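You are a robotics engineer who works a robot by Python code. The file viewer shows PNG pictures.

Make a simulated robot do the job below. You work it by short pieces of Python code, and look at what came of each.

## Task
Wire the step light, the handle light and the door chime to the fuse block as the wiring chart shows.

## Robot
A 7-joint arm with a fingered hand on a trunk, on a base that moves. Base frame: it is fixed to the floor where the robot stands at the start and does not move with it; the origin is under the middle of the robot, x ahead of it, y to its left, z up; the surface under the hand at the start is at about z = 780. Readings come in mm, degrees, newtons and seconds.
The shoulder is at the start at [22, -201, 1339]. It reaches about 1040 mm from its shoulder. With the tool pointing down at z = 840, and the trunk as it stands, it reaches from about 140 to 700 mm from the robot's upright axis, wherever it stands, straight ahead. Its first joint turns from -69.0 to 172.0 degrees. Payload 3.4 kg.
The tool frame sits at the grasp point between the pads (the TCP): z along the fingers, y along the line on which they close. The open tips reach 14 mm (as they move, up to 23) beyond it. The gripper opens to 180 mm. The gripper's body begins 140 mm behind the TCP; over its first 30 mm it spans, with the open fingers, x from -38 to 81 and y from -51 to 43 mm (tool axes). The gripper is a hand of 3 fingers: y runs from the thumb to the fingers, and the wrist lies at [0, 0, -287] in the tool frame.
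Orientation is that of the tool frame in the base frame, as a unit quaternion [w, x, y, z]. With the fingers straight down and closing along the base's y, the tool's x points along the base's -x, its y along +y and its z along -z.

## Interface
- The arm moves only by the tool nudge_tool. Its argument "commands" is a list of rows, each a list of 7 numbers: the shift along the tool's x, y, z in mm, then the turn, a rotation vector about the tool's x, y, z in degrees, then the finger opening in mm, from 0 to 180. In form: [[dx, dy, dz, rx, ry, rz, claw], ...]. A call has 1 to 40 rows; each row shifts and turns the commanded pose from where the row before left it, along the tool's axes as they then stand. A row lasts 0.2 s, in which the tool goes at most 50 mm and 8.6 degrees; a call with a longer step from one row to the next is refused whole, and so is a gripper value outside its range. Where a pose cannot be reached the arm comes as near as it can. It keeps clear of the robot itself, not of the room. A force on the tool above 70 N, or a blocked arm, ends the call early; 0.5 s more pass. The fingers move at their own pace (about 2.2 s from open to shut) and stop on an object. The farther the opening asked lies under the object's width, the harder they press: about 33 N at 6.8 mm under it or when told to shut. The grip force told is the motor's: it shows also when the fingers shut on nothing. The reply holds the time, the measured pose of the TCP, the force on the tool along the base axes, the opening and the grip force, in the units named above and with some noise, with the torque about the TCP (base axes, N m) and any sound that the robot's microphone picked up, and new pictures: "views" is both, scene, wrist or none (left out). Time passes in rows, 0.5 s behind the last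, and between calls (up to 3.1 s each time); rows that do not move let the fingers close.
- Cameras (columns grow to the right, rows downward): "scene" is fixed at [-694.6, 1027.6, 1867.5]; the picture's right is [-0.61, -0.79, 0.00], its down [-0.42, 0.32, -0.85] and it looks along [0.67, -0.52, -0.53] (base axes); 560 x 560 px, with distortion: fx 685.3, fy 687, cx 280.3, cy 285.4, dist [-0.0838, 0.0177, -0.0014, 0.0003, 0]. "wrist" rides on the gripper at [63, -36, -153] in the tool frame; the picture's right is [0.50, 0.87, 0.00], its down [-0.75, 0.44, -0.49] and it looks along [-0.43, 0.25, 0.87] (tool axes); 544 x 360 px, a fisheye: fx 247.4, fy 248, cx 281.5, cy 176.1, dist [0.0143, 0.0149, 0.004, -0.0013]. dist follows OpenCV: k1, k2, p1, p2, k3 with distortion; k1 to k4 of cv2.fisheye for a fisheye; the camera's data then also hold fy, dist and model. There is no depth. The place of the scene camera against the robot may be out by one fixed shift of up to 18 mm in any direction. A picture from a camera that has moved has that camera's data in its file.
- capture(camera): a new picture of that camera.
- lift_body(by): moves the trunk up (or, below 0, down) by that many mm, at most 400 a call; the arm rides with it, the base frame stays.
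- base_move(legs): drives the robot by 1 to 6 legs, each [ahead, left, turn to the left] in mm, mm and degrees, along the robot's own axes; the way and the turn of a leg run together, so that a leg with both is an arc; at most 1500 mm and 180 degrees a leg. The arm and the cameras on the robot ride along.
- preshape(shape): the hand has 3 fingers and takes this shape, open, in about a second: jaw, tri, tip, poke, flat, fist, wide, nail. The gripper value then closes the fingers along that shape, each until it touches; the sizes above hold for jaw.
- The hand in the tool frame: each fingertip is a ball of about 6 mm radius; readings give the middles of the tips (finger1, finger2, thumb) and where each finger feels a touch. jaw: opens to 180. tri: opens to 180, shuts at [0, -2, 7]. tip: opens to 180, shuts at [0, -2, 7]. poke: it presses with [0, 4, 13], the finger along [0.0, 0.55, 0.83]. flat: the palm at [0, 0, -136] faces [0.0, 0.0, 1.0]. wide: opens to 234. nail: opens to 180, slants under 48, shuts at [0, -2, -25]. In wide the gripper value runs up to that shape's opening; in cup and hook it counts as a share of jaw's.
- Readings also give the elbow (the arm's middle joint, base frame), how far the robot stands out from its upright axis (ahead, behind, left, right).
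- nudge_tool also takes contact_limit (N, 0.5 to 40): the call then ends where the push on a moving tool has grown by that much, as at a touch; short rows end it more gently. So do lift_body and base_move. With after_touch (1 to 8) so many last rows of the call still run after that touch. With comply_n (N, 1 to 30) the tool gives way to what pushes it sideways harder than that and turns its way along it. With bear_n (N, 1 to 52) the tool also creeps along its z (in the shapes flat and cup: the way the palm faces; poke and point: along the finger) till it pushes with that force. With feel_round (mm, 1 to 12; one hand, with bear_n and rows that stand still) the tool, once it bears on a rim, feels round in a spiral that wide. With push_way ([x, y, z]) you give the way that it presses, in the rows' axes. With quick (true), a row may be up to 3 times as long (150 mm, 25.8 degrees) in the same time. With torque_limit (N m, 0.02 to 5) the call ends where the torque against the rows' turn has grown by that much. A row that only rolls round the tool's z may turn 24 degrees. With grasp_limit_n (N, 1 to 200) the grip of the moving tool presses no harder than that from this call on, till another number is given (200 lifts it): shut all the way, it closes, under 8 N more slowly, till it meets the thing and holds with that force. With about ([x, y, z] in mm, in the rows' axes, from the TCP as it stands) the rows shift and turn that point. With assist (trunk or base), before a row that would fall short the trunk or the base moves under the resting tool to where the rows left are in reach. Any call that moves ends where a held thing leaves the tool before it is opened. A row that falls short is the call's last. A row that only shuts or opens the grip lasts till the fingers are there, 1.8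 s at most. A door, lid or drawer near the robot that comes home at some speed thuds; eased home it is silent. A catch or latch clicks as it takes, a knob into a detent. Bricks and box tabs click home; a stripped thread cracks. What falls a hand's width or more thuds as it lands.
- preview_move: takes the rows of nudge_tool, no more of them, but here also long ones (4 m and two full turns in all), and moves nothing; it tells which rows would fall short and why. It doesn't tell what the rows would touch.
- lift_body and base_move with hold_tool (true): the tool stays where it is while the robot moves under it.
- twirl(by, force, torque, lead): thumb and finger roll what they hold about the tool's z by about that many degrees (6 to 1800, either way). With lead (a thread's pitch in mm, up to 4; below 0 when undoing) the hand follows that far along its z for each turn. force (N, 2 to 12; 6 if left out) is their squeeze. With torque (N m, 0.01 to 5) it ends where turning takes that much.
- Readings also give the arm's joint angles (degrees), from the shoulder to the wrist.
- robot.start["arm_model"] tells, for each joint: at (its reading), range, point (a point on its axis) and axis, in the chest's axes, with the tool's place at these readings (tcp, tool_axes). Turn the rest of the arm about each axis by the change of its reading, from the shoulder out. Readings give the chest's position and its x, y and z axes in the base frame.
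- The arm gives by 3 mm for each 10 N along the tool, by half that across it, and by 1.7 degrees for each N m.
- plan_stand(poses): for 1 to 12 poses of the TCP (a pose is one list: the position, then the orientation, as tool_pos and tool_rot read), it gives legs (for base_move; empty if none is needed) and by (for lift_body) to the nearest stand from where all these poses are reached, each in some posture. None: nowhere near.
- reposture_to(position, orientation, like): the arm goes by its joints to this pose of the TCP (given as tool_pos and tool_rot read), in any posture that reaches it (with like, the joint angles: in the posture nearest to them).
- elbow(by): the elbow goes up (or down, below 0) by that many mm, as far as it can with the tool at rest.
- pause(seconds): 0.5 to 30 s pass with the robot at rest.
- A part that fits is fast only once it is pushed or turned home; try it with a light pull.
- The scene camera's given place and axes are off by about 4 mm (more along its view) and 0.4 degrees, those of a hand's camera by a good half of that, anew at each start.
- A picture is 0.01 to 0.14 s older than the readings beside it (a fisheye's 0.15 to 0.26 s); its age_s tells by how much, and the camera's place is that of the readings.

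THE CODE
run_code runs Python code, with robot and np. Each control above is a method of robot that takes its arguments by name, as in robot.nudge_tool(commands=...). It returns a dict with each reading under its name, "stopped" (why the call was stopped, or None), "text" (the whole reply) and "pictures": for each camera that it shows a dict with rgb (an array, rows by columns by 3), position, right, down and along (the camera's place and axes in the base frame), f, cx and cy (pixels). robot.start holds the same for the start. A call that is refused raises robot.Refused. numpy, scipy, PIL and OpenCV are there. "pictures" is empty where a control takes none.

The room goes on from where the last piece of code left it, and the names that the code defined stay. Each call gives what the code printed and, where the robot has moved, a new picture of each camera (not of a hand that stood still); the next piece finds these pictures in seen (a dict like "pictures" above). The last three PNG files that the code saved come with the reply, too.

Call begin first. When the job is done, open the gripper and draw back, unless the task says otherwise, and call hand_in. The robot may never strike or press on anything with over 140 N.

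Request:
begin()

```text
The code runs in /workdir/runs/start0.
time: 0.0
tool_pos: [416.2, -362.6, 1188.1]
tool_rot: [0.0, 0.001, 1.0, 0.002]
contact_force: [0.3, 0.1, 0.5]
wrist_torque: [-0.01, 0.0, 0.02]
opening: 179.8
finger_force: 0.1
shape: jaw
fingertips: [[82.8, 48.1, 6.7], [-83.4, 47.3, 6.8], [0.0, -96.5, 7.7]]
joint angles: [-14.7, 121.0, 14.8, 107.3, -62.2, 79.4, 112.9]
elbow: [108.2, -525.3, 1530.7]
trunk travel left (down, up): [-445.0, 97.0]
robot x, y, heading: [1.4, 0.8, -0.3]
stands out: [509.0, 266.0, 247.0, 619.0]
chest position: [3.2, -7.9, 1338.3]
chest axes: [[1.0, 0.0, -0.0071], [0.0, 1.0, 0.0055], [0.0071, -0.0055, 1.0]]
at 0 s; pictures: scene, wrist
```

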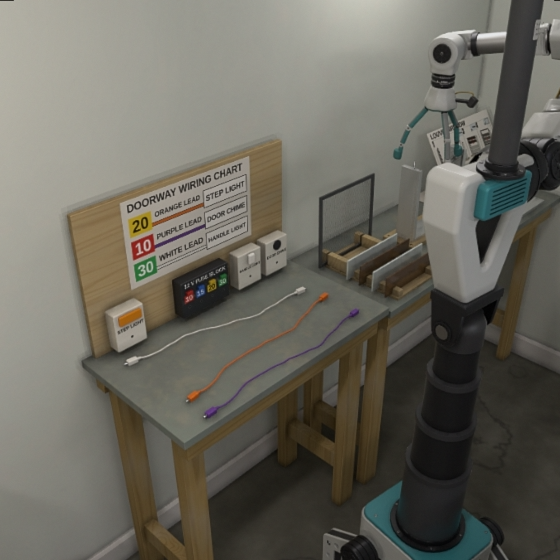

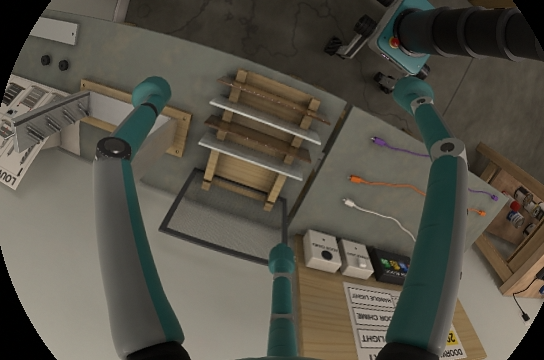

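```python
import numpy as np, cv2
from PIL import Image
s=robot.start
for k,v in s.items():
    if k not in('pictures','text'): print(k,v)
for c,p in s['pictures'].items():
    print(c,{k:v for k,v in p.items() if k!='rgb'})
def save(img,name,scale=1,crop=None):
    im=Image.fromarray(img)
    if crop: im=im.crop(crop)
    im=im.resize((int(im.width*scale),int(im.height*scale)),Image.BICUBIC)
    im.save(name)
save(s['pictures']['scene']['rgb'],'a.png',3.5,(60,130,400,460))
save(s['pictures']['wrist']['rgb'],'b.png',2.5)
```

```text
stopped None
time 0.0
tool_pos [416.2, -362.6, 1188.1]
tool_rot [0.0, 0.001, 1.0, 0.002]
contact_force [0.3, 0.1, 0.5]
wrist_torque [-0.01, 0.0, 0.02]
opening 179.8
finger_force 0.1
shape jaw
fingertips [[82.8, 48.1, 6.7], [-83.4, 47.3, 6.8], [0.0, -96.5, 7.7]]
joint angles [-14.7, 121.0, 14.8, 107.3, -62.2, 79.4, 112.9]
elbow [108.2, -525.3, 1530.7]
trunk travel left (down, up) [-445.0, 97.0]
robot x, y, heading [1.4, 0.8, -0.3]
stands out [509.0, 266.0, 247.0, 619.0]
chest position [3.2, -7.9, 1338.3]
chest axes [[1.0, 0.0, -0.0071], [0.0, 1.0, 0.0055], [0.0071, -0.0055, 1.0]]
arm_model {'at': [-14.66, 120.96, 14.8, 107.31, -62.16, 79.41, 112.91], 'range': [[-66.0, 170.0], [-23.0, 147.0], [-147.0, 147.0], [2.0, 144.0], [-164.0, 164.0], [-115.0, 115.0], [-172.0, 172.0]], 'point': [[17.6, -118.7, 1.2], [17.6, -193.6, 1.7], [32.5, -292.3, 59.7], [99.1, -518.3, 194.0], [215.7, -500.1, 188.7], [409.2, -347.3, 144.4], [409.6, -347.8, 89.4]], 'axis': [[0.0, -1.0, 0.0055], [-0.9679, 0.0014, 0.2514], [0.1293, -0.8548, 0.5026], [-0.0388, 0.5021, 0.8639], [0.9075, 0.3796, -0.1799], [-0.388, 0.9216, -0.0125], [0.0084, -0.01, -0.9999]], 'slides': [False, False, False, False, False, False, False], 'tcp': [411.6, -350.1, -142.8], 'tool_axes': [[-1.0, 0.0013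, -0.0084], [0.0014, 0.9999, -0.01], [0.0084, -0.01, -0.9999]]}
scene {'position': array([-694.6, 1027.6, 1867.5]), 'right': array([-0.6116, -0.7912,  0.    ]), 'down': array([-0.4155,  0.3212, -0.851 ]), 'along': array([ 0.6733, -0.5205, -0.5251]), 'f': 685.3, 'cx': 280.3, 'cy': 285.4, 'fy': 687.0, 'dist': array([-0.0838,  0.0177, -0.0014,  0.0003,  0.    ]), 'model': 'radial', 'age_s': 0.034}
wrist {'position': array([ 354.6, -399.8, 1340.5]), 'right': array([-0.5001,  0.866 ,  0.001 ]), 'down': array([0.7541, 0.4349, 0.492 ]), 'along': array([ 0.4257,  0.2469, -0.8706]), 'f': 247.4, 'cx': 281.5, 'cy': 176.1, 'fy': 248.0, 'dist': array([ 0.0143,  0.0149,  0.004 , -0.0013]), 'model': 'fisheye', 'age_s': 0.217}
at 0 s; pictures: a.png, b.png
```

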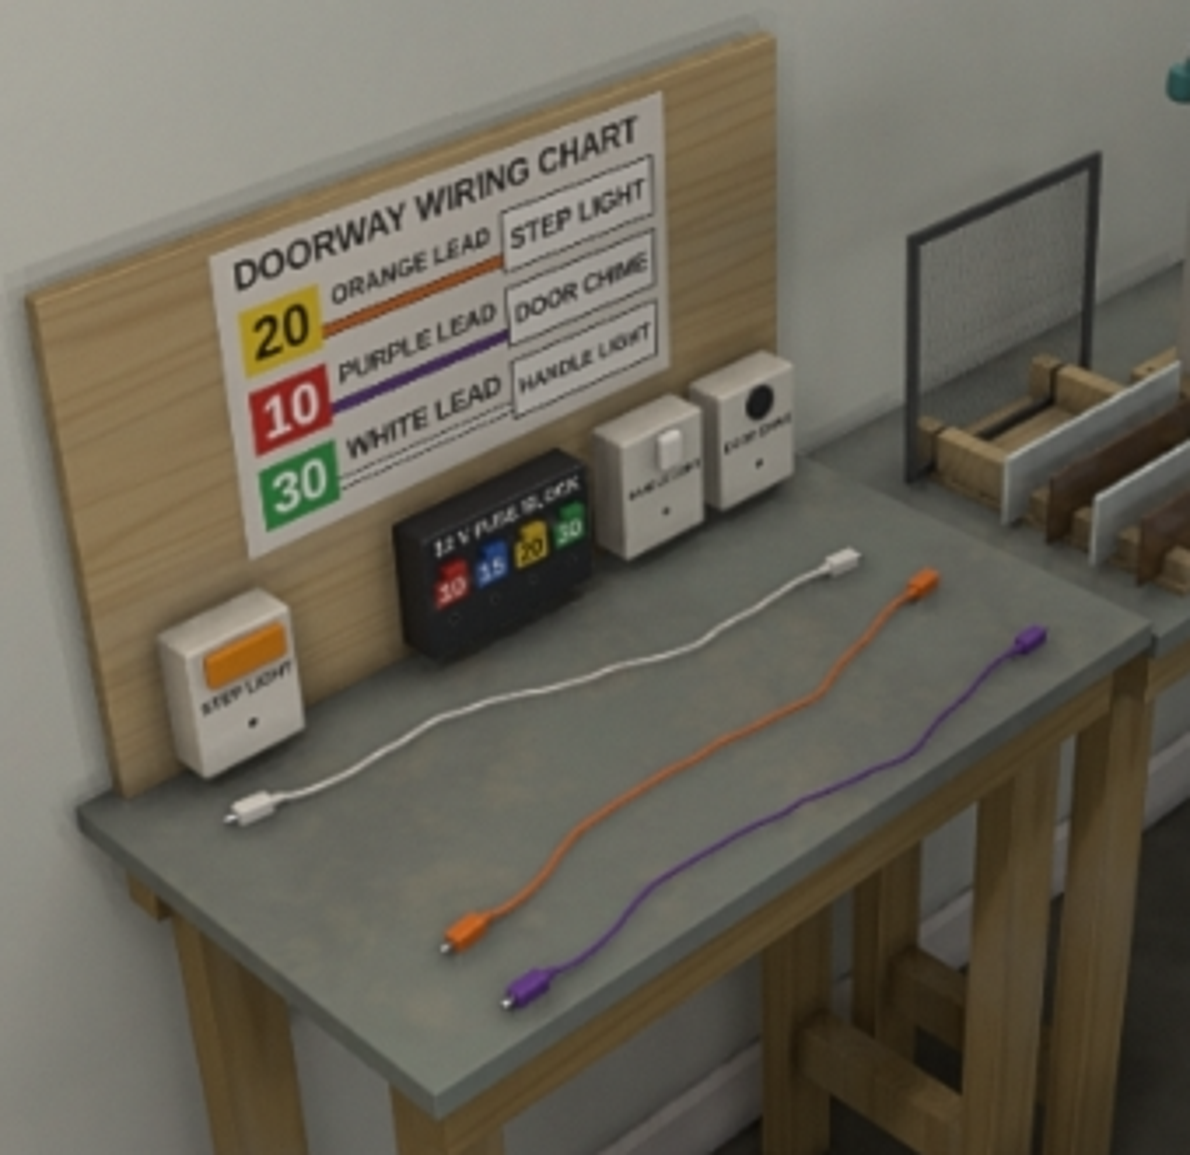

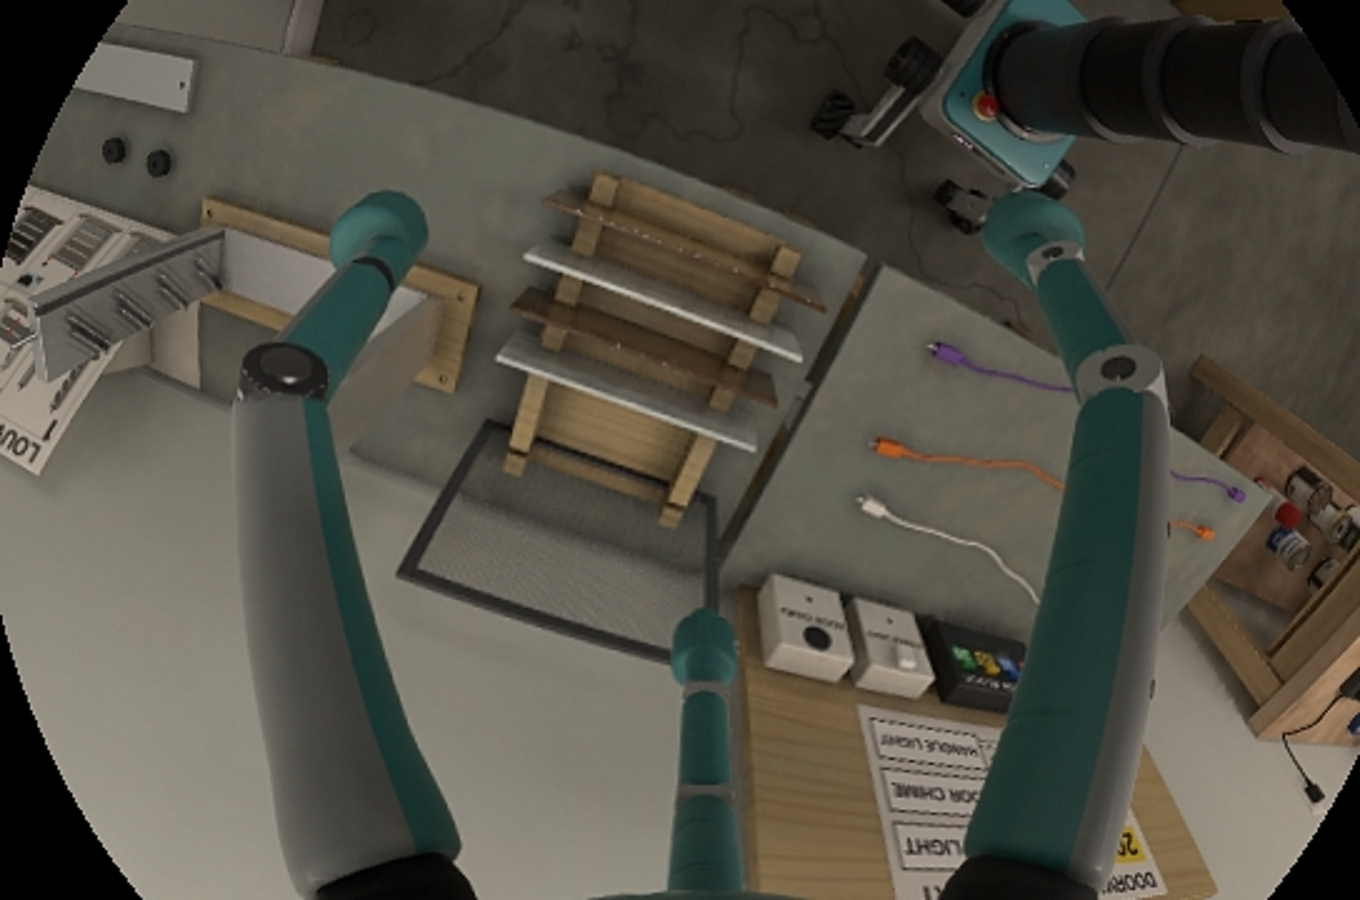

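```python
from scipy.spatial.transform import Rotation as Rot
np.set_printoptions(precision=2,suppress=True,linewidth=160)
def Kof(p): return np.array([[p['f'],0,p['cx']],[0,p.get('fy',p['f']),p['cy']],[0,0,1.]])
def Rcam(p):
    M=np.stack([p['right'],p['down'],p['along']],1).astype(float)
    U,_,Vt=np.linalg.svd(M); return U@Vt
def ray(p,u,v):
    pt=np.array([[[u,v]]],float)
    if p['model']=='fisheye':
        x=(u-p['cx'])/p['f']; y=(v-p['cy'])/p['fy']; td=np.hypot(x,y); k=p['dist']; t=td
        for _ in range(20):
            f=t*(1+k[0]*t**2+k[1]*t**4+k[2]*t**6+k[3]*t**8)-td
            t-=f/(1+3*k[0]*t**2+5*k[1]*t**4+7*k[2]*t**6+9*k[3]*t**8)
        d=np.array([np.sin(t)*x/max(td,1e-9),np.sin(t)*y/max(td,1e-9),np.cos(t)])
    else:
        x,y=cv2.undistortPoints(pt,Kof(p),np.array(p['dist']))[0,0]; d=np.array([x,y,1.])
    d=Rcam(p)@d
    return np.array(p['position'],float),d/np.linalg.norm(d)
def proj(p,X):
    X=np.atleast_2d(np.array(X,float)); c=(X-p['position'])@Rcam(p)
    if p['model']=='fisheye':
        r=np.hypot(c[:,0],c[:,1]); t=np.arctan2(r,c[:,2]); k=p['dist']
        td=t*(1+k[0]*t**2+k[1]*t**4+k[2]*t**6+k[3]*t**8)
        return np.stack([p['cx']+p['f']*td*c[:,0]/np.maximum(r,1e-9),p['cy']+p['fy']*td*c[:,1]/np.maximum(r,1e-9)],1)
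    return cv2.projectPoints(c,np.zeros(3),np.zeros(3),Kof(p),np.array(p['dist']))[0][:,0]
def onz(p,u,v,z):
    o,d=ray(p,u,v); return o+d*(z-o[2])/d[2]
def onplane(p,u,v,P,n):
    o,d=ray(p,u,v); return o+d*np.dot(np.array(P)-o,n)/np.dot(d,n)
def tri(obs):
    A=np.zeros((3,3));b=np.zeros(3);rs=[]
    for p,u,v in obs:
        o,d=ray(p,u,v);M=np.eye(3)-np.outer(d,d);A+=M;b+=M@o;rs.append((o,M))
    X=np.linalg.solve(A,b)
    return X,[round(float(np.linalg.norm(M@(X-o))),2) for o,M in rs]
S0=s['pictures']['scene'];W0=s['pictures']['wrist']
def sc(u,v): return (60+(u+.5)/3.5-.5,130+(v+.5)/3.5-.5)
def wr(u,v): return ((u+.5)/2.5-.5,(v+.5)/2.5-.5)
for n,a,b in [('wR',(843,562),(872,507)),('oR',(922,584),(889,449)),('pR',(1030,640),(949,354)),('pL',(527,987),(1236,494)),('oL',(465,932),(1206,533)),('chime',(759,463),(809,599)),('handle',(666,511),(888,621))]:
    print(n,tri([(S0,*sc(*a)),(W0,*wr(*b))]))
for n,a in [('wL',(252,808)),('corner near left',(438,1098)),('near right',(1152,625)),('far left',(78,808)),('board L',(127,797)),('board R',(800,455))]:
    print(n,onz(S0,*sc(*a),780))
```

```text
wR (array([598.1 , -49.34, 810.45]), [3.94, 3.94])
oR (array([531.59, -78.95, 810.99]), [4.29, 4.29])
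pR (array([416.37, -92.06, 812.62]), [4.17, 4.17])
pL (array([323.23, 437.29, 808.09]), [4.81, 4.81])
oL (array([392.6 , 442.32, 810.21]), [4.08, 4.08])
chime (array([718.59, -54.71, 846.54]), [5.35, 5.35])
handle (array([704.62,  53.52, 845.45]), [4.79, 4.79])
wL [642.92 478.19 780.  ]
corner near left [303.58 523.09 780.  ]
near right [ 410.46 -220.62  780.  ]
far left [721.25 581.37 780.  ]
board L [711.44 546.51 780.  ]
board R [ 808.68 -166.67  780.  ]
at 0 s; pictures: none, as the robot has not moved
```

```python
def q2R(q): return Rot.from_quat([q[1],q[2],q[3],q[0]]).as_matrix()
def R2q(R):
    q=Rot.from_matrix(R).as_quat(); return [float(q[3]),float(q[0]),float(q[1]),float(q[2])]
ST={'r':s,'claw':180.}
def upd(r):
    ST['r']=r; return r
def pose(r=None):
    r=r or ST['r']; return np.array(r['tool_pos'],float),q2R(r['tool_rot'])
def show(r=None):
    r=r or ST['r']
    print('t',r['time'],'pos',r['tool_pos'],'rot',r['tool_rot'],'F',r['contact_force'],'T',r['wrist_torque'],'open',r['opening'],'ff',r['finger_force'],'stopped',r['stopped'],'J',r['joint angles'])
    for k in r:
        if k not in s and k not in('pictures','text'): print('  ',k,r[k])
def mkrows(p0,R0,p1,R1,claw,step=30,astep=6,n=None):
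    rv=Rot.from_matrix(R0.T@R1).as_rotvec()
    if n is None: n=max(1,int(np.ceil(max(np.linalg.norm(p1-p0)/step,np.degrees(np.linalg.norm(rv))/astep))))
    rows=[];R=R0.copy();dR=Rot.from_rotvec(rv/n).as_matrix()
    for i in range(n):
        d=R.T@((p1-p0)/n); rows.append([*map(float,d),*map(float,np.degrees(rv/n)),float(claw)]); R=R@dR
    return rows
def goto(p1,R1=None,claw=None,step=30,astep=6,views='none',prev=False,**kw):
    p0,R0=pose(); p1=np.array(p1,float)
    if R1 is None: R1=R0
    if claw is None: claw=ST['claw']
    rows=mkrows(p0,R0,p1,R1,claw,step,astep)
    if prev:
        rows=mkrows(p0,R0,p1,R1,claw,n=min(len(rows),40))
        return robot.preview_move(commands=rows)['text']
    ST['claw']=claw
    for i in range(0,len(rows),40):
        r=upd(robot.nudge_tool(commands=rows[i:i+40],views=views if i+40>=len(rows) else 'none',**kw))
        if r['stopped']: print('STOPPED',r['stopped']); break
    return r
def Rtool(yaw,tilt=0,roll=0):
    # yaw: heading (deg) of the tool's -x (plug pin direction); tilt: fingers lean forward toward the pin
    base=np.array([[-1,0,0],[0,1,0],[0,0,-1.]])
    return Rot.from_euler('z',yaw,degrees=True).as_matrix()@Rot.from_euler('x',roll,degrees=True).as_matrix()@Rot.from_euler('y',-tilt,degrees=True).as_matrix()@base
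print(Rtool(0,30))
print(goto([470,0,1080],Rtool(0,0),prev=True))
print(goto([520,150,980],Rtool(8,20),prev=True))
```

```text
[[-0.87  0.    0.5 ]
 [ 0.    1.    0.  ]
 [-0.5   0.   -0.87]]
would fall short: row 11, 12, 13 (row 11: joint 1, 2 at its end (1 is at the shoulder); short by 6.0 mm and 0.0 degrees; another posture of the arm reaches the last pose; with assist the robot looks for a place from which the rows are in reach)
fingertips at the last pose, as now bent (base frame): [[386.0, 48.0, 1072.0], [552.0, 49.0, 1072.0], [469.0, -96.0, 1073.0]]
would fall short: row 12, 13, 14, 15, 16, 17, 18, 19 (row 12: joint 1, 2 at its end (1 is at the shoulder); short by 17.0 mm and 1.0 degrees; another posture of the arm reaches the last pose; with assist the robot looks for a place from which the rows are in reach)
fingertips at the last pose, as now bent (base frame): [[438.0, 187.0, 944.0], [592.0, 208.0, 1000.0], [535.0, 55.0, 973.0]]
at 0 s; pictures: scene, wrist
```

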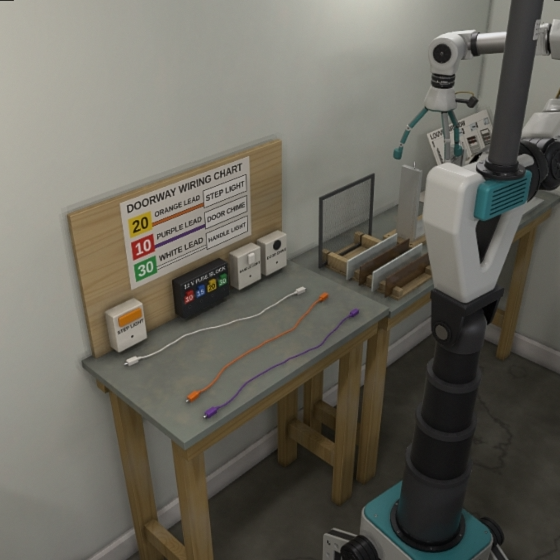

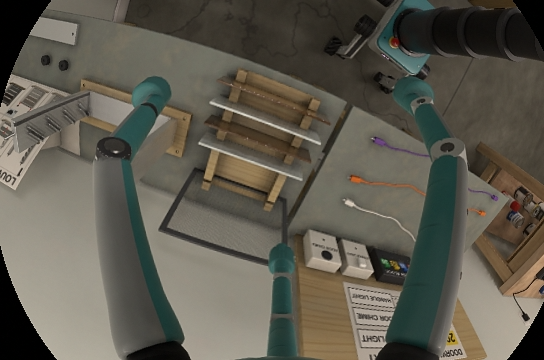

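```python
am=s['arm_model']
AT=np.array(am['at']);RNG=np.array(am['range']);PT=np.array(am['point']);AX=np.array(am['axis']);AX/=np.linalg.norm(AX,axis=1)[:,None]
TCP0=np.array(am['tcp']);TA=np.array(am['tool_axes']).T
def fk(q,full=False):
    R=np.eye(3);t=np.zeros(3);pts=[];axs=[]
    for i in range(7):
        pts.append(R@PT[i]+t);axs.append(R@AX[i])
        Ri=Rot.from_rotvec(AX[i]*np.radians(q[i]-AT[i])).as_matrix()
        t=R@(PT[i]-Ri@PT[i])+t;R=R@Ri
    if full: return R@TCP0+t,R@TA,np.array(pts),np.array(axs)
    return R@TCP0+t,R@TA
def chest(r=None):
    r=r or ST['r']; return np.array(r['chest position']),np.array(r['chest axes']).T
c,C=chest();p,R=fk(AT);print(c+C@p,C@R)
print(fk(np.zeros(7),True))
def P(pos,R): return [*map(float,pos),*R2q(R)]
poses=[P([598,-49,810],Rtool(-82,30)),P([416,-92,810],Rtool(-82,30)),P([323,437,810],Rtool(98,30)),P([600,490,810],Rtool(98,30)),P([690,-55,846],Rtool(8,30)),P([620,480,846],Rtool(8,30))]
print(robot.plan_stand(poses=poses)['text'])
print(robot.plan_stand(poses=[poses[i] for i in (0,1,4)])['text'])
print(robot.plan_stand(poses=[poses[i] for i in (2,3,5)])['text'])
```

```text
[ 413.79 -357.21 1190.65] [[-1.  0.  0.]
 [ 0.  1. -0.]
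 [-0. -0. -1.]]
(array([   19.38,  -265.6 , -1025.14]), array([[ 0.  ,  1.  ,  0.  ],
       [ 1.  , -0.  , -0.01],
       [-0.01,  0.  , -1.  ]]), array([[  17.6 , -118.7 ,    1.2 ],
       [  17.58, -193.6 ,    1.7 ],
       [  17.76, -194.2 , -113.75],
       [  50.3 , -195.63, -382.98],
       [  18.36, -196.29, -496.71],
       [  18.79, -263.91, -737.92],
       [  18.93, -264.28, -792.92]]), array([[ 0.  , -1.  ,  0.01],
       [-1.  ,  0.  , -0.  ],
       [ 0.  , -0.01, -1.  ],
       [-0.  , -1.  ,  0.01],
       [ 0.  , -0.01, -1.  ],
       [-0.  , -1.  ,  0.01],
       [ 0.  , -0.01, -1.  ]]))
legs: [[150.0, 150.0, 0.0]]
by: -200.0
legs: []
by: -200.0
legs: [[150.0, 150.0, 0.0]]
by: -200.0
at 0 s; pictures: scene, wrist
```

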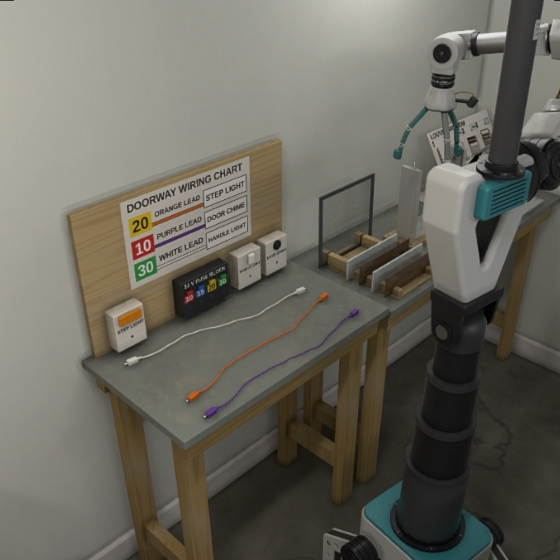

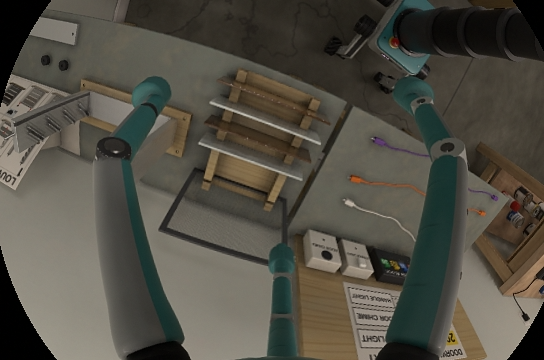

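```python
from scipy.optimize import least_squares
def rodr(a,th):
    K=np.array([[0,-a[2],a[1]],[a[2],0,-a[0]],[-a[1],a[0],0]]);return np.eye(3)+np.sin(th)*K+(1-np.cos(th))*K@K
def fk(q,full=False):
    R=np.eye(3);t=np.zeros(3);pts=[];axs=[]
    for i in range(7):
        pts.append(R@PT[i]+t);axs.append(R@AX[i])
        Ri=rodr(AX[i],np.radians(q[i]-AT[i]))
        t=R@(PT[i]-Ri@PT[i])+t;R=R@Ri
    if full: return R@TCP0+t,R@TA,np.array(pts),np.array(axs)
    return R@TCP0+t,R@TA
MID=RNG.mean(1);HALF=(RNG[:,1]-RNG[:,0])/2
def ik(pos,R,c,C,q0,iters=80):
    pt=C.T@(np.array(pos)-c);Rt=C.T@R;q=np.array(q0,float)
    for it in range(iters):
        p,Rr,pts,axs=fk(q,True)
        e=np.r_[pt-p,300*Rot.from_matrix(Rt@Rr.T).as_rotvec()]
        J=np.vstack([np.cross(axs,p-pts).T,300*axs.T])*np.pi/180
        Jp=J.T@np.linalg.inv(J@J.T+0.02*np.eye(6))
        u=(q-MID)/HALF; g=-25*u**5
        dq=Jp@e+(np.eye(7)-np.linalg.pinv(J)@J)@g*(1 if it<iters-8 else 0)
        dq*=min(1,15/max(np.abs(dq).max(),1e-9))
        q=np.clip(q+dq,RNG[:,0],RNG[:,1])
    return q,np.linalg.norm(e),np.min(np.minimum(q-RNG[:,0],RNG[:,1]-q))
def stand(bx,by,h,z):
    C=Rot.from_euler('z',h,degrees=True).as_matrix();return np.array([bx,by,z])+C@np.array([3,-8,0]),C
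tp={'wR':([598,-49,810],Rtool(-82,25)),'pR':([416,-92,810],Rtool(-82,25)),'pL':([323,437,810],Rtool(98,25)),'wL':([610,490,810],Rtool(98,25)),'chime':([690,-55,846],Rtool(8,25)),'fuse':([660,220,846],Rtool(8,25)),'step':([620,460,846],Rtool(8,25))}
for st in [(0,300,8,1200),(0,400,8,1200),(0,400,8,1300),(20,300,20,1200),(0,500,8,1200)]:
    print(st);c,C=stand(*st)
    for n,(p,R) in tp.items():
        q,e,m=ik(p,R,c,C,[20,60,0,80,-50,70,100]);print('  ',n,q.round(),round(e,1),round(m))
```

```text
(0, 300, 8, 1200)
   wR [-58. 147. -20.  99. -18.  19. 172.] 202.9 0
   pR [ -66.  106.   46.  119. -114.   85.  172.] 289.0 0
   pL [  68.   33.  -87.  118. -107.   65.   83.] 0.0 26
   wL [ 74.  16. -84.  57. -83.  67.  36.] 0.0 39
   chime [  65.   69.  -70.   82. -103.   61.  103.] 0.0 54
   fuse [  73.   45.  -76.   94. -121.   75.  139.] 0.0 33
   step [  77.   14.  -82.   81. -126.   82.  156.] 0.0 16
(0, 400, 8, 1200)
   wR [-59. 147. -26.  94. -15.  21. 172.] 206.6 0
   pR [  -9.   47.   25.  118. -153.  115.  172.] 20.0 0
   pL [  61.   51.  -81.  125. -105.   65.   72.] 0.0 19
   wL [ 73.  29. -83.  67. -82.  68.  33.] 0.0 47
   chime [ 59.  74. -64.  72. -95.  59.  87.] 0.0 56
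   fuse [  69.   57.  -74.   96. -116.   70.  130.] 0.0 42
   step [  73.   28.  -77.   93. -127.   83.  152.] 0.0 20
(0, 400, 8, 1300)
   wR [-66. 147. -26.  87.  -2.  13. 165.] 168.8 0
   pR [ -12.   40.   20.  112. -162.  105.  172.] 0.0 0
   pL [  47.   49.  -79.  117. -114.   60.   64.] 0.0 27
   wL [ 64.  25. -81.  59. -86.  62.  26.] 0.0 48
   chime [ 50.  69. -65.  66. -94.  49.  83.] 0.0 64
   fuse [  56.   54.  -68.   91. -125.   63.  129.] 0.0 39
   step [  61.   26.  -74.   88. -137.   78.  150.] 0.0 22
(20, 300, 20, 1200)
   wR [-56. 118.  24.  96. -97.  70. 172.] 266.9 0
   pR [ -17.   35.   36.  136. -161.  115.  172.] 120.9 0
   pL [  62.   45.  -82.  127. -113.   67.   93.] 0.0 17
   wL [ 71.  34. -82.  74. -87.  64.  47.] 0.0 51
   chime [ -18.   83.   11.   93. -103.   59.  106.] 0.0 48
   fuse [  58.   61.  -60.  107. -124.   80.  144.] 0.0 28
   step [  70.   28.  -72.   94. -131.   91.  162.] 0.0 10
(0, 500, 8, 1200)
   wR [-59. 147. -28.  81. -20.  25. 165.] 85.9 0
   pR [ -20.   55.   34.  107. -145.  105.  169.] 0.0 3
   pL [ 46.  68. -66. 129. -99.  65.  54.] 0.0 15
   wL [ 71.  41. -82.  73. -80.  69.  26.] 0.0 46
   chime [ 57.  74. -61.  57. -86.  59.  68.] 0.0 55
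   fuse [  65.   67.  -69.   93. -110.   65.  117.] 0.0 50
   step [  69.   42.  -73.  101. -125.   81.  146.] 0.0 26
at 0 s; pictures: none, as the robot has not moved
```

```python
for a in [(1200,370),(1260,720),(1175,470),(1340,560)]:
    print(a,onz(W0,*wr(*a),0),onz(W0,*wr(*a),300),onz(W0,*wr(*a),600))
for a in [(830,115),(955,200),(905,60)]:
    print('wheel',onz(W0,*wr(*a),40))
for n,a in [('corner near left',(438,1098)),('near right',(1152,625)),('far left',(78,808)),('board L',(127,797)),('board R',(800,455))]:
    print(n,onz(S0,*sc(*a),800))
for st in [(-20,350,0,1250),(-20,450,-15,1250),(-20,250,8,1250)]:
    print(st);c,C=stand(*st)
    for n,(p,R) in tp.items():
        for seed in ([50,60,-60,80,-100,60,100],[50,60,-60,80,80,-60,-80]):
            q,e,m=ik(p,R,c,C,seed);print('  ',n,q.round(),round(e,1),round(m),end='')
        print()
```

```text
(1200, 370) [  84.19 1111.54    0.  ] [144.7  773.31 300.  ] [205.22 435.07 600.  ]
(1260, 720) [1006.14 3739.82    0.  ] [ 860.32 2813.38  300.  ] [ 714.51 1886.95  600.  ]
(1175, 470) [ 357.86 1321.44    0.  ] [357.13 936.23 300.  ] [356.4  551.03 600.  ]
(1340, 560) [  97.87 2810.55    0.  ] [ 155.32 2092.09  300.  ] [ 212.78 1373.62  600.  ]
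wheel [ 210.25 -188.83   40.  ]
wheel [203.88 139.3   40.  ]
wheel [  22.18 -121.45   40.  ]
corner near left [285.22 532.37 800.  ]
near right [ 390.14 -197.66  800.  ]
far left [695.21 589.57 800.  ]
board L [685.58 555.36 800.  ]
board R [ 781.04 -144.7   800.  ]
(-20, 350, 0, 1250)
   wR [  41.   31.  -23.   77. -164.  107.  172.] 29.0 0   wR [ 72.  46. -95.  90.  58. -88.  41.] 0.0 27
   pR [   8.   38.    2.  113. -164.  115.  172.] 16.8 0   pR [ 57.  71. -87. 124.  49. -92.  51.] 0.0 20
   pL [  62.   33.  -87.  111. -107.   63.   67.] 0.0 33   pL [ 55.  35. -88. 131.  58. -70. -94.] 0.0 13
   wL [ 70.   7. -84.  43. -82.  67.  22.] 0.0 30   wL [  68.    9.  -80.   69.   85.  -69. -133.] 0.0 32
   chime [ 69.  56. -78.  64. -98.  55.  90.] 0.0 60   chime [ 57.  55. -66.  87.  63. -62. -67.] 0.0 53
   fuse [  72.   38.  -81.   83. -119.   66.  130.] 0.0 42   fuse [ 63.  38. -80. 101.  48. -73. -33.] 0.0 42
   step [  74.   10.  -85.   74. -126.   74.  149.] 0.0 23   step [ 70.  11. -92.  92.  46. -78. -12.] 0.0 34
(-20, 450, -15, 1250)
   wR [  68.   27.  -68.   49. -137.   85.  172.] 31.8 0   wR [ 70.  30. -89.  68.  53. -84.  21.] 0.0 31
   pR [  32.   45.  -26.   94. -153.  103.  172.] 4.5 0   pR [ 64.  58. -89. 107.  49. -87.  32.] 0.0 28
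   pL [ 63.  33. -88. 107. -99.  65.  47.] 0.0 37   pL [  60.   35.  -90.  129.   69.  -68. -111.] 0.0 15
   wL [ 71.  -4. -86.  32. -79.  72.   7.] 0.0 19   wL [  69.   -1.  -80.   58.   88.  -74. -148.] 0.0 22
   chime [ 74.  31. -79.  31. -87.  57.  61.] 0.0 29   chime [ 67.  33. -67.  57.  70. -63. -93.] 0.0 52
   fuse [  77.   28.  -88.   69. -109.   59.  112.] 0.0 51   fuse [ 65.  28. -79.  90.  52. -69. -50.] 0.0 46
   step [  76.    6.  -89.   73. -121.   68.  138.] 0.0 29   step [ 69.   7. -91.  91.  46. -75. -25.] 0.0 30
(-20, 250, 8, 1250)
   wR [  34.   29.  -16.   87. -164.  115.  172.] 84.1 0   wR [ 75.  49. -99.  98.  62. -91.  55.] 0.0 24
   pR [   4.   32.    2.  123. -164.  115.  172.] 116.4 0   pR [ 61.  70. -94. 132.  51. -97.  67.] 0.0 12
   pL [  65.   26.  -89.  106. -110.   62.   80.] 0.0 38   pL [ 55.  27. -89. 126.  53. -71. -83.] 0.0 18
   wL [ 71.   4. -84.  38. -83.  65.  27.] 0.0 27   wL [  69.    6.  -80.   64.   83.  -67. -127.] 0.0 29
   chime [  66.   62.  -75.   79. -107.   57.  109.] 0.0 57   chime [ 53.  62. -66.  99.  56. -64. -50.] 0.0 45
   fuse [  70.   37.  -78.   85. -125.   72.  141.] 0.0 31   fuse [ 65.  37. -84. 103.  46. -76. -21.] 0.0 39
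   step [  76.    5.  -86.   66. -126.   75.  155.] 0.0 17   step [ 72.   6. -93.  84.  48. -79.  -7.] 0.0 29
at 0 s; pictures: none, as the robot has not moved
```

```python
r=upd(robot.base_move(legs=[[-30,350,0]]));print(r['text'])
```

```text
time: 3.2
tool_pos: [386.8, -21.7, 1185.7]
tool_rot: [0.0, 0.0, 1.0, 0.005]
contact_force: [0.4, -0.4, -0.7]
wrist_torque: [0.04, 0.01, 0.01]
opening: 179.8
finger_force: 0.1
shape: jaw
fingertips: [[82.8, 48.1, 6.7], [-83.4, 47.3, 6.8], [0.0, -96.5, 7.7]]
joint angles: [-14.3, 120.1, 14.3, 106.8, -62.5, 79.8, 112.1]
elbow: [70.2, -180.3, 1523.1]
trunk travel left (down, up): [-445.0, 97.0]
robot x, y, heading: [-28.4, 347.3, 0.0]
stands out: [509.0, 271.0, 268.0, 625.0]
chest position: [-27.4, 339.0, 1339.5]
chest axes: [[1.0, 0.0026, -0.007], [-0.0026, 1.0, 0.008], [0.007, -0.008, 0.9999]]
at 3 s; pictures: scene, wrist
```

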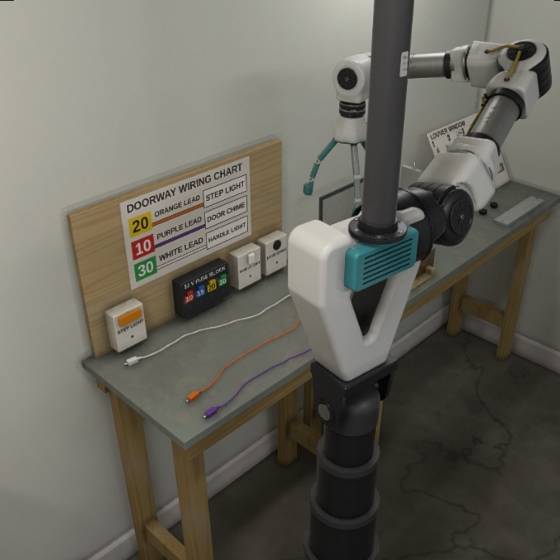

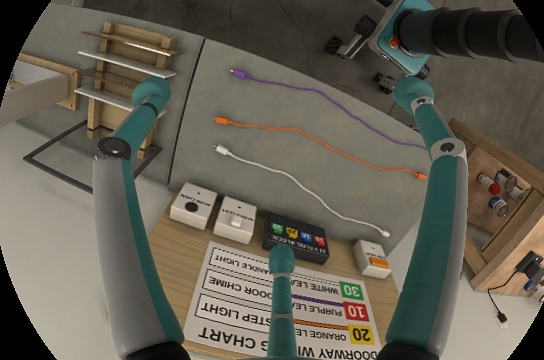

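```python
W1=seen['wrist'];S1=seen['scene']
print('board top',tri([(S0,*sc(775,37)),(W0,*wr(752,899))]))
print(onplane(S0,*sc(775,37),[781,-145,800],[np.cos(.135),np.sin(.135),0]),onplane(S0,*sc(30,297),[781,-145,800],[np.cos(.135),np.sin(.135),0]))
c,C=chest()
R1=Rtool(8,20);p1=[420,50,1100]
q,e,m=ik(p1,R1,c,C,[50,60,-60,80,80,-60,-80]);print(q,e,m)
try:
    r=upd(robot.reposture_to(position=p1,orientation=R2q(R1),like=[float(x) for x in q]));print(r['text'])
except robot.Refused as e: print('refused',e)
```

```text
board top (array([ 777.12, -116.85, 1184.36]), [14.65, 14.65])
[ 776.57 -112.39 1200.68] [ 685.09  561.1  1203.6 ]
[ 71.7   82.09 -67.84 144.    75.26 -82.63 -35.33] 5.620875564177401 0.0
time: 9.2
tool_pos: [420.8, 47.7, 1099.0]
tool_rot: [0.171, -0.068, 0.983, 0.015]
contact_force: [-0.3, -0.1, 0.5]
wrist_torque: [-0.03, 0.03, 0.02]
opening: 179.8
finger_force: 0.2
shape: jaw
fingertips: [[82.8, 48.1, 6.7], [-83.4, 47.3, 6.8], [0.0, -96.5, 7.7]]
joint angles: [24.6, 53.2, -8.4, 144.3, 66.4, -115.5, -44.2]
elbow: [117.7, -154.5, 1137.0]
trunk travel left (down, up): [-445.0, 97.0]
robot x, y, heading: [-28.4, 347.1, 0.0]
stands out: [536.0, 272.0, 268.0, 597.0]
chest position: [-25.8, 342.2, 1337.8]
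chest axes: [[1.0, 0.0026, -0.0071], [-0.0025, 1.0, 0.0049], [0.0071, -0.0049, 1.0]]
at 9 s; pictures: scene, wrist
```

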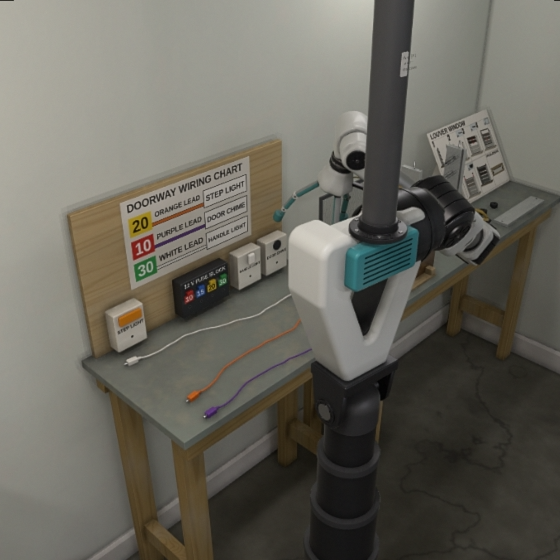

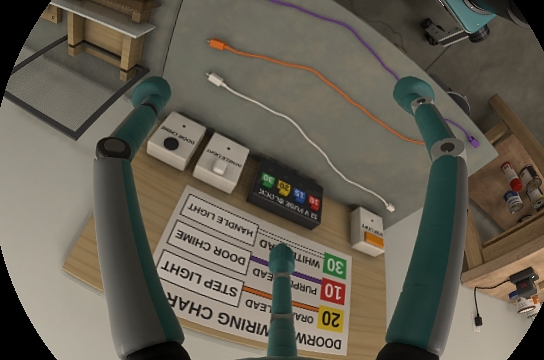

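```python
W2=seen['wrist']
r=goto([530,60,960],Rtool(8,15));show()
r=upd(robot.elbow(by=150));show();print(r['elbow'])
r=upd(robot.pause(seconds=0.5))
W3=robot.capture(camera='wrist')['pictures']['wrist'];save(W3['rgb'],'a.png',2.5)
```

```text
t 11.7 pos [529.7, 61.5, 961.7] rot [0.131, -0.069, 0.989, 0.007] F [0.8, 0.2, -0.4] T [0.0, -0.02, -0.01] open 179.8 ff 0.0 stopped None J [34.5, 50.3, -37.8, 119.0, 52.4, -96.3, -51.3]
   joints allow a turn about the tool's z of [240.0, -130.0]
t 13.6 pos [530.3, 62.2, 961.3] rot [0.132, -0.068, 0.989, 0.007] F [0.6, 0.9, -0.1] T [0.02, 0.01, -0.05] open 179.8 ff 0.1 stopped None J [75.4, 64.3, -90.7, 120.2, 64.7, -71.9, -37.9]
[179.8, -186.3, 1290.7]
at 14 s; pictures: scene, wrist, a.png
```

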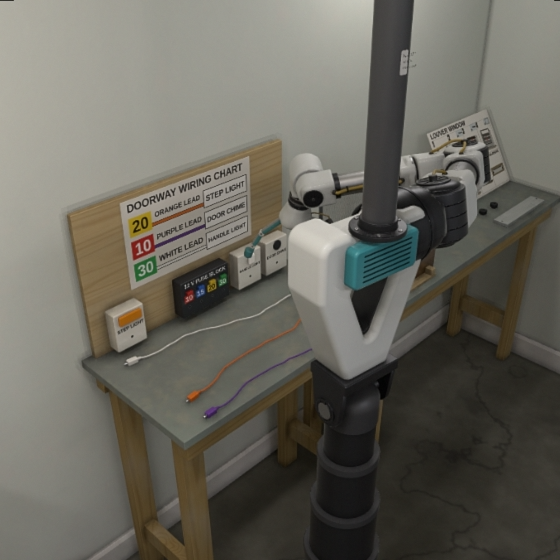

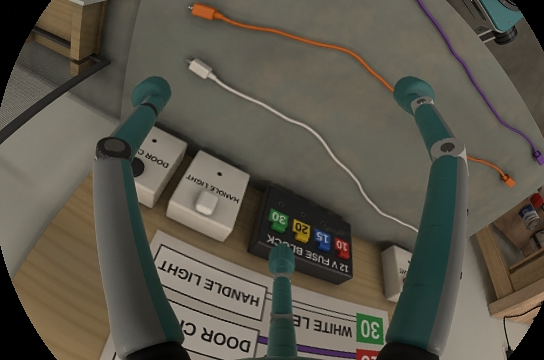

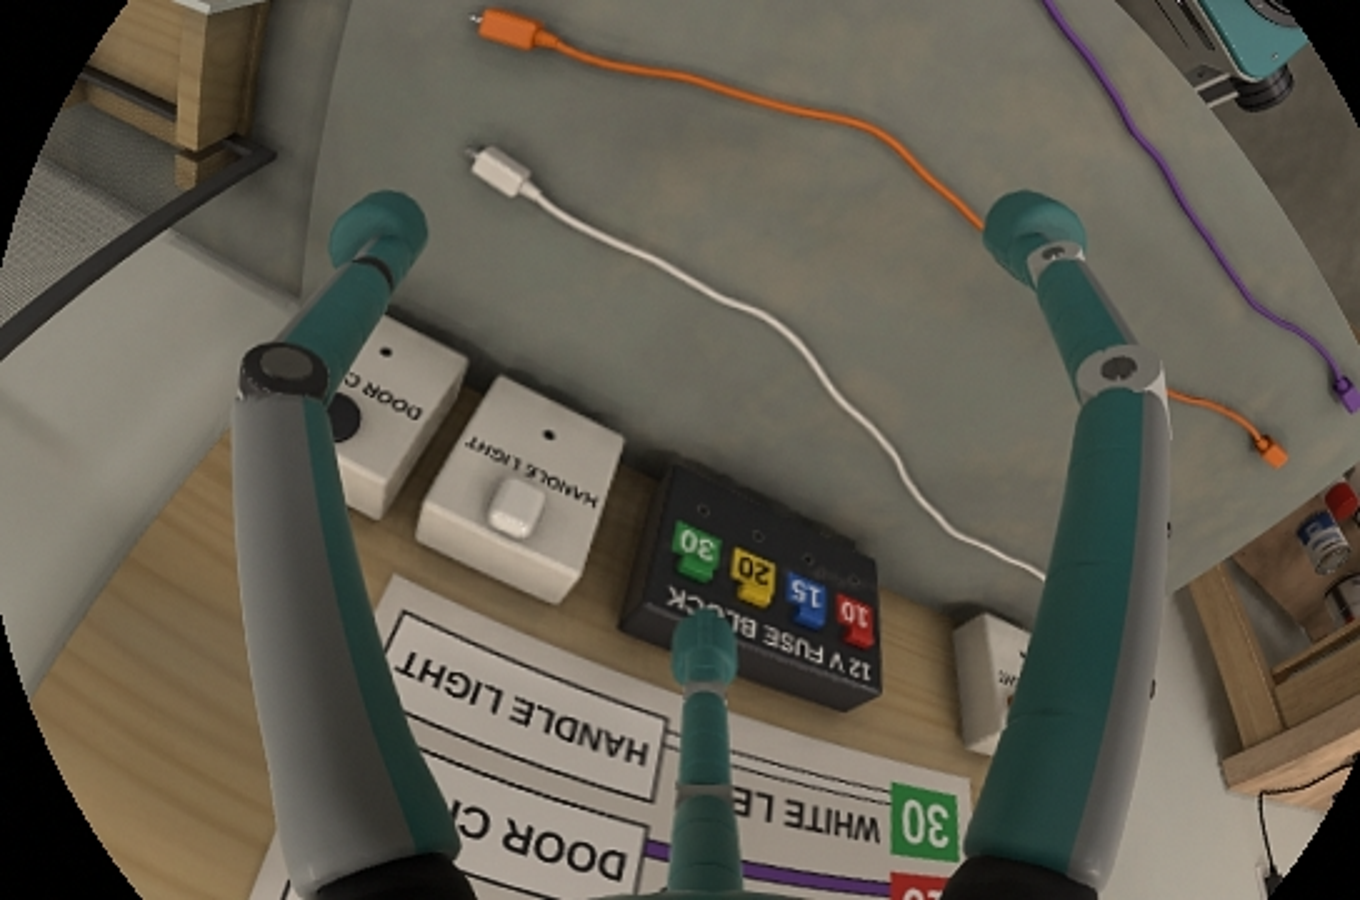

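```python
r=goto([500,330,930],Rtool(8,15));show()
def claw(o,n=1,**kw):
    ST['claw']=o
    return upd(robot.nudge_tool(commands=[[0,0,0,0,0,0,float(o)]]*n,views='none',**kw))
def cap(c='wrist'): return robot.capture(camera=c)['pictures'][c]
W4=cap()
ims=[];ims2=[]
for sh in ['jaw','tip','nail']:
    r=upd(robot.preshape(shape=sh));print(sh,r['opening'],r['fingertips'])
    for o in (60,40,25,14):
        r=claw(o,2);print('  ',o,r['opening'],r['fingertips'])
    ims.append(cap()['rgb']);ims2.append(cap('scene')['rgb'][100:380,120:320])
save(np.vstack(ims),'a.png',1.5);save(np.hstack(ims2),'b.png',2.6)
```

```text
t 16.6 pos [498.7, 328.9, 931.5] rot [0.128, -0.067, 0.989, 0.011] F [0.2, 0.8, 0.2] T [-0.01, -0.04, 0.02] open 179.8 ff 0.0 stopped None J [71.7, 32.3, -93.8, 118.7, 54.7, -83.2, -8.5]
   joints allow a turn about the tool's z of [220.0, -190.0]
jaw 179.8 [[82.8, 48.1, 6.7], [-83.4, 47.3, 6.8], [0.0, -96.5, 7.7]]
   60 59.2 [[31.4, 17.6, 7.2], [-31.0, 17.9, 7.0], [-0.5, -35.9, 7.3]]
   40 38.4 [[22.1, 13.9, 7.2], [-22.2, 12.9, 7.3], [0.3, -26.0, 6.4]]
   25 26.8 [[16.1, 9.8, 6.8], [-15.6, 9.3, 7.2], [0.1, -19.4, 6.8]]
   14 13.1 [[10.8, 5.8, 7.6], [-11.2, 5.5, 6.7], [0.8, -13.2, 6.7]]
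tip 179.4 [[82.7, 47.6, 6.8], [-83.0, 48.4, 7.4], [-0.2, -96.4, 7.1]]
   60 60.6 [[31.9, 17.5, 6.6], [-32.1, 16.9, 6.7], [-0.4, -36.1, 6.9]]
   40 39.4 [[21.7, 13.2, 7.1], [-21.9, 13.0, 7.4], [0.0, -26.2, 6.9]]
   25 24.0 [[16.1, 9.4, 6.5], [-16.5, 9.1, 7.4], [0.6, -19.4, 7.1]]
   14 14.1 [[10.7, 5.7, 7.2], [-11.0, 6.0, 7.1], [-0.5, -12.8, 6.7]]
nail 177.7 [[82.6, 48.4, 7.0], [-83.1, 48.0, 7.1], [0.5, -96.6, 7.7]]
   60 59.6 [[30.9, 17.6, -9.8], [-31.0, 18.3, -8.4], [-0.1, -35.8, -9.1]]
   40 40.1 [[22.1, 12.9, -25.2], [-21.4, 12.4, -25.4], [-0.3, -27.3, -24.2]]
   25 25.2 [[16.1, 9.2, -25.3], [-15.6, 9.4, -25.0], [0.4, -18.6, -25.2]]
   14 10.3 [[6.0, 4.0, -28.4], [-5.6, 5.3, -28.3], [0.0, -8.7, -28.3]]
at 37 s; pictures: scene, wrist, a.png, b.png
```

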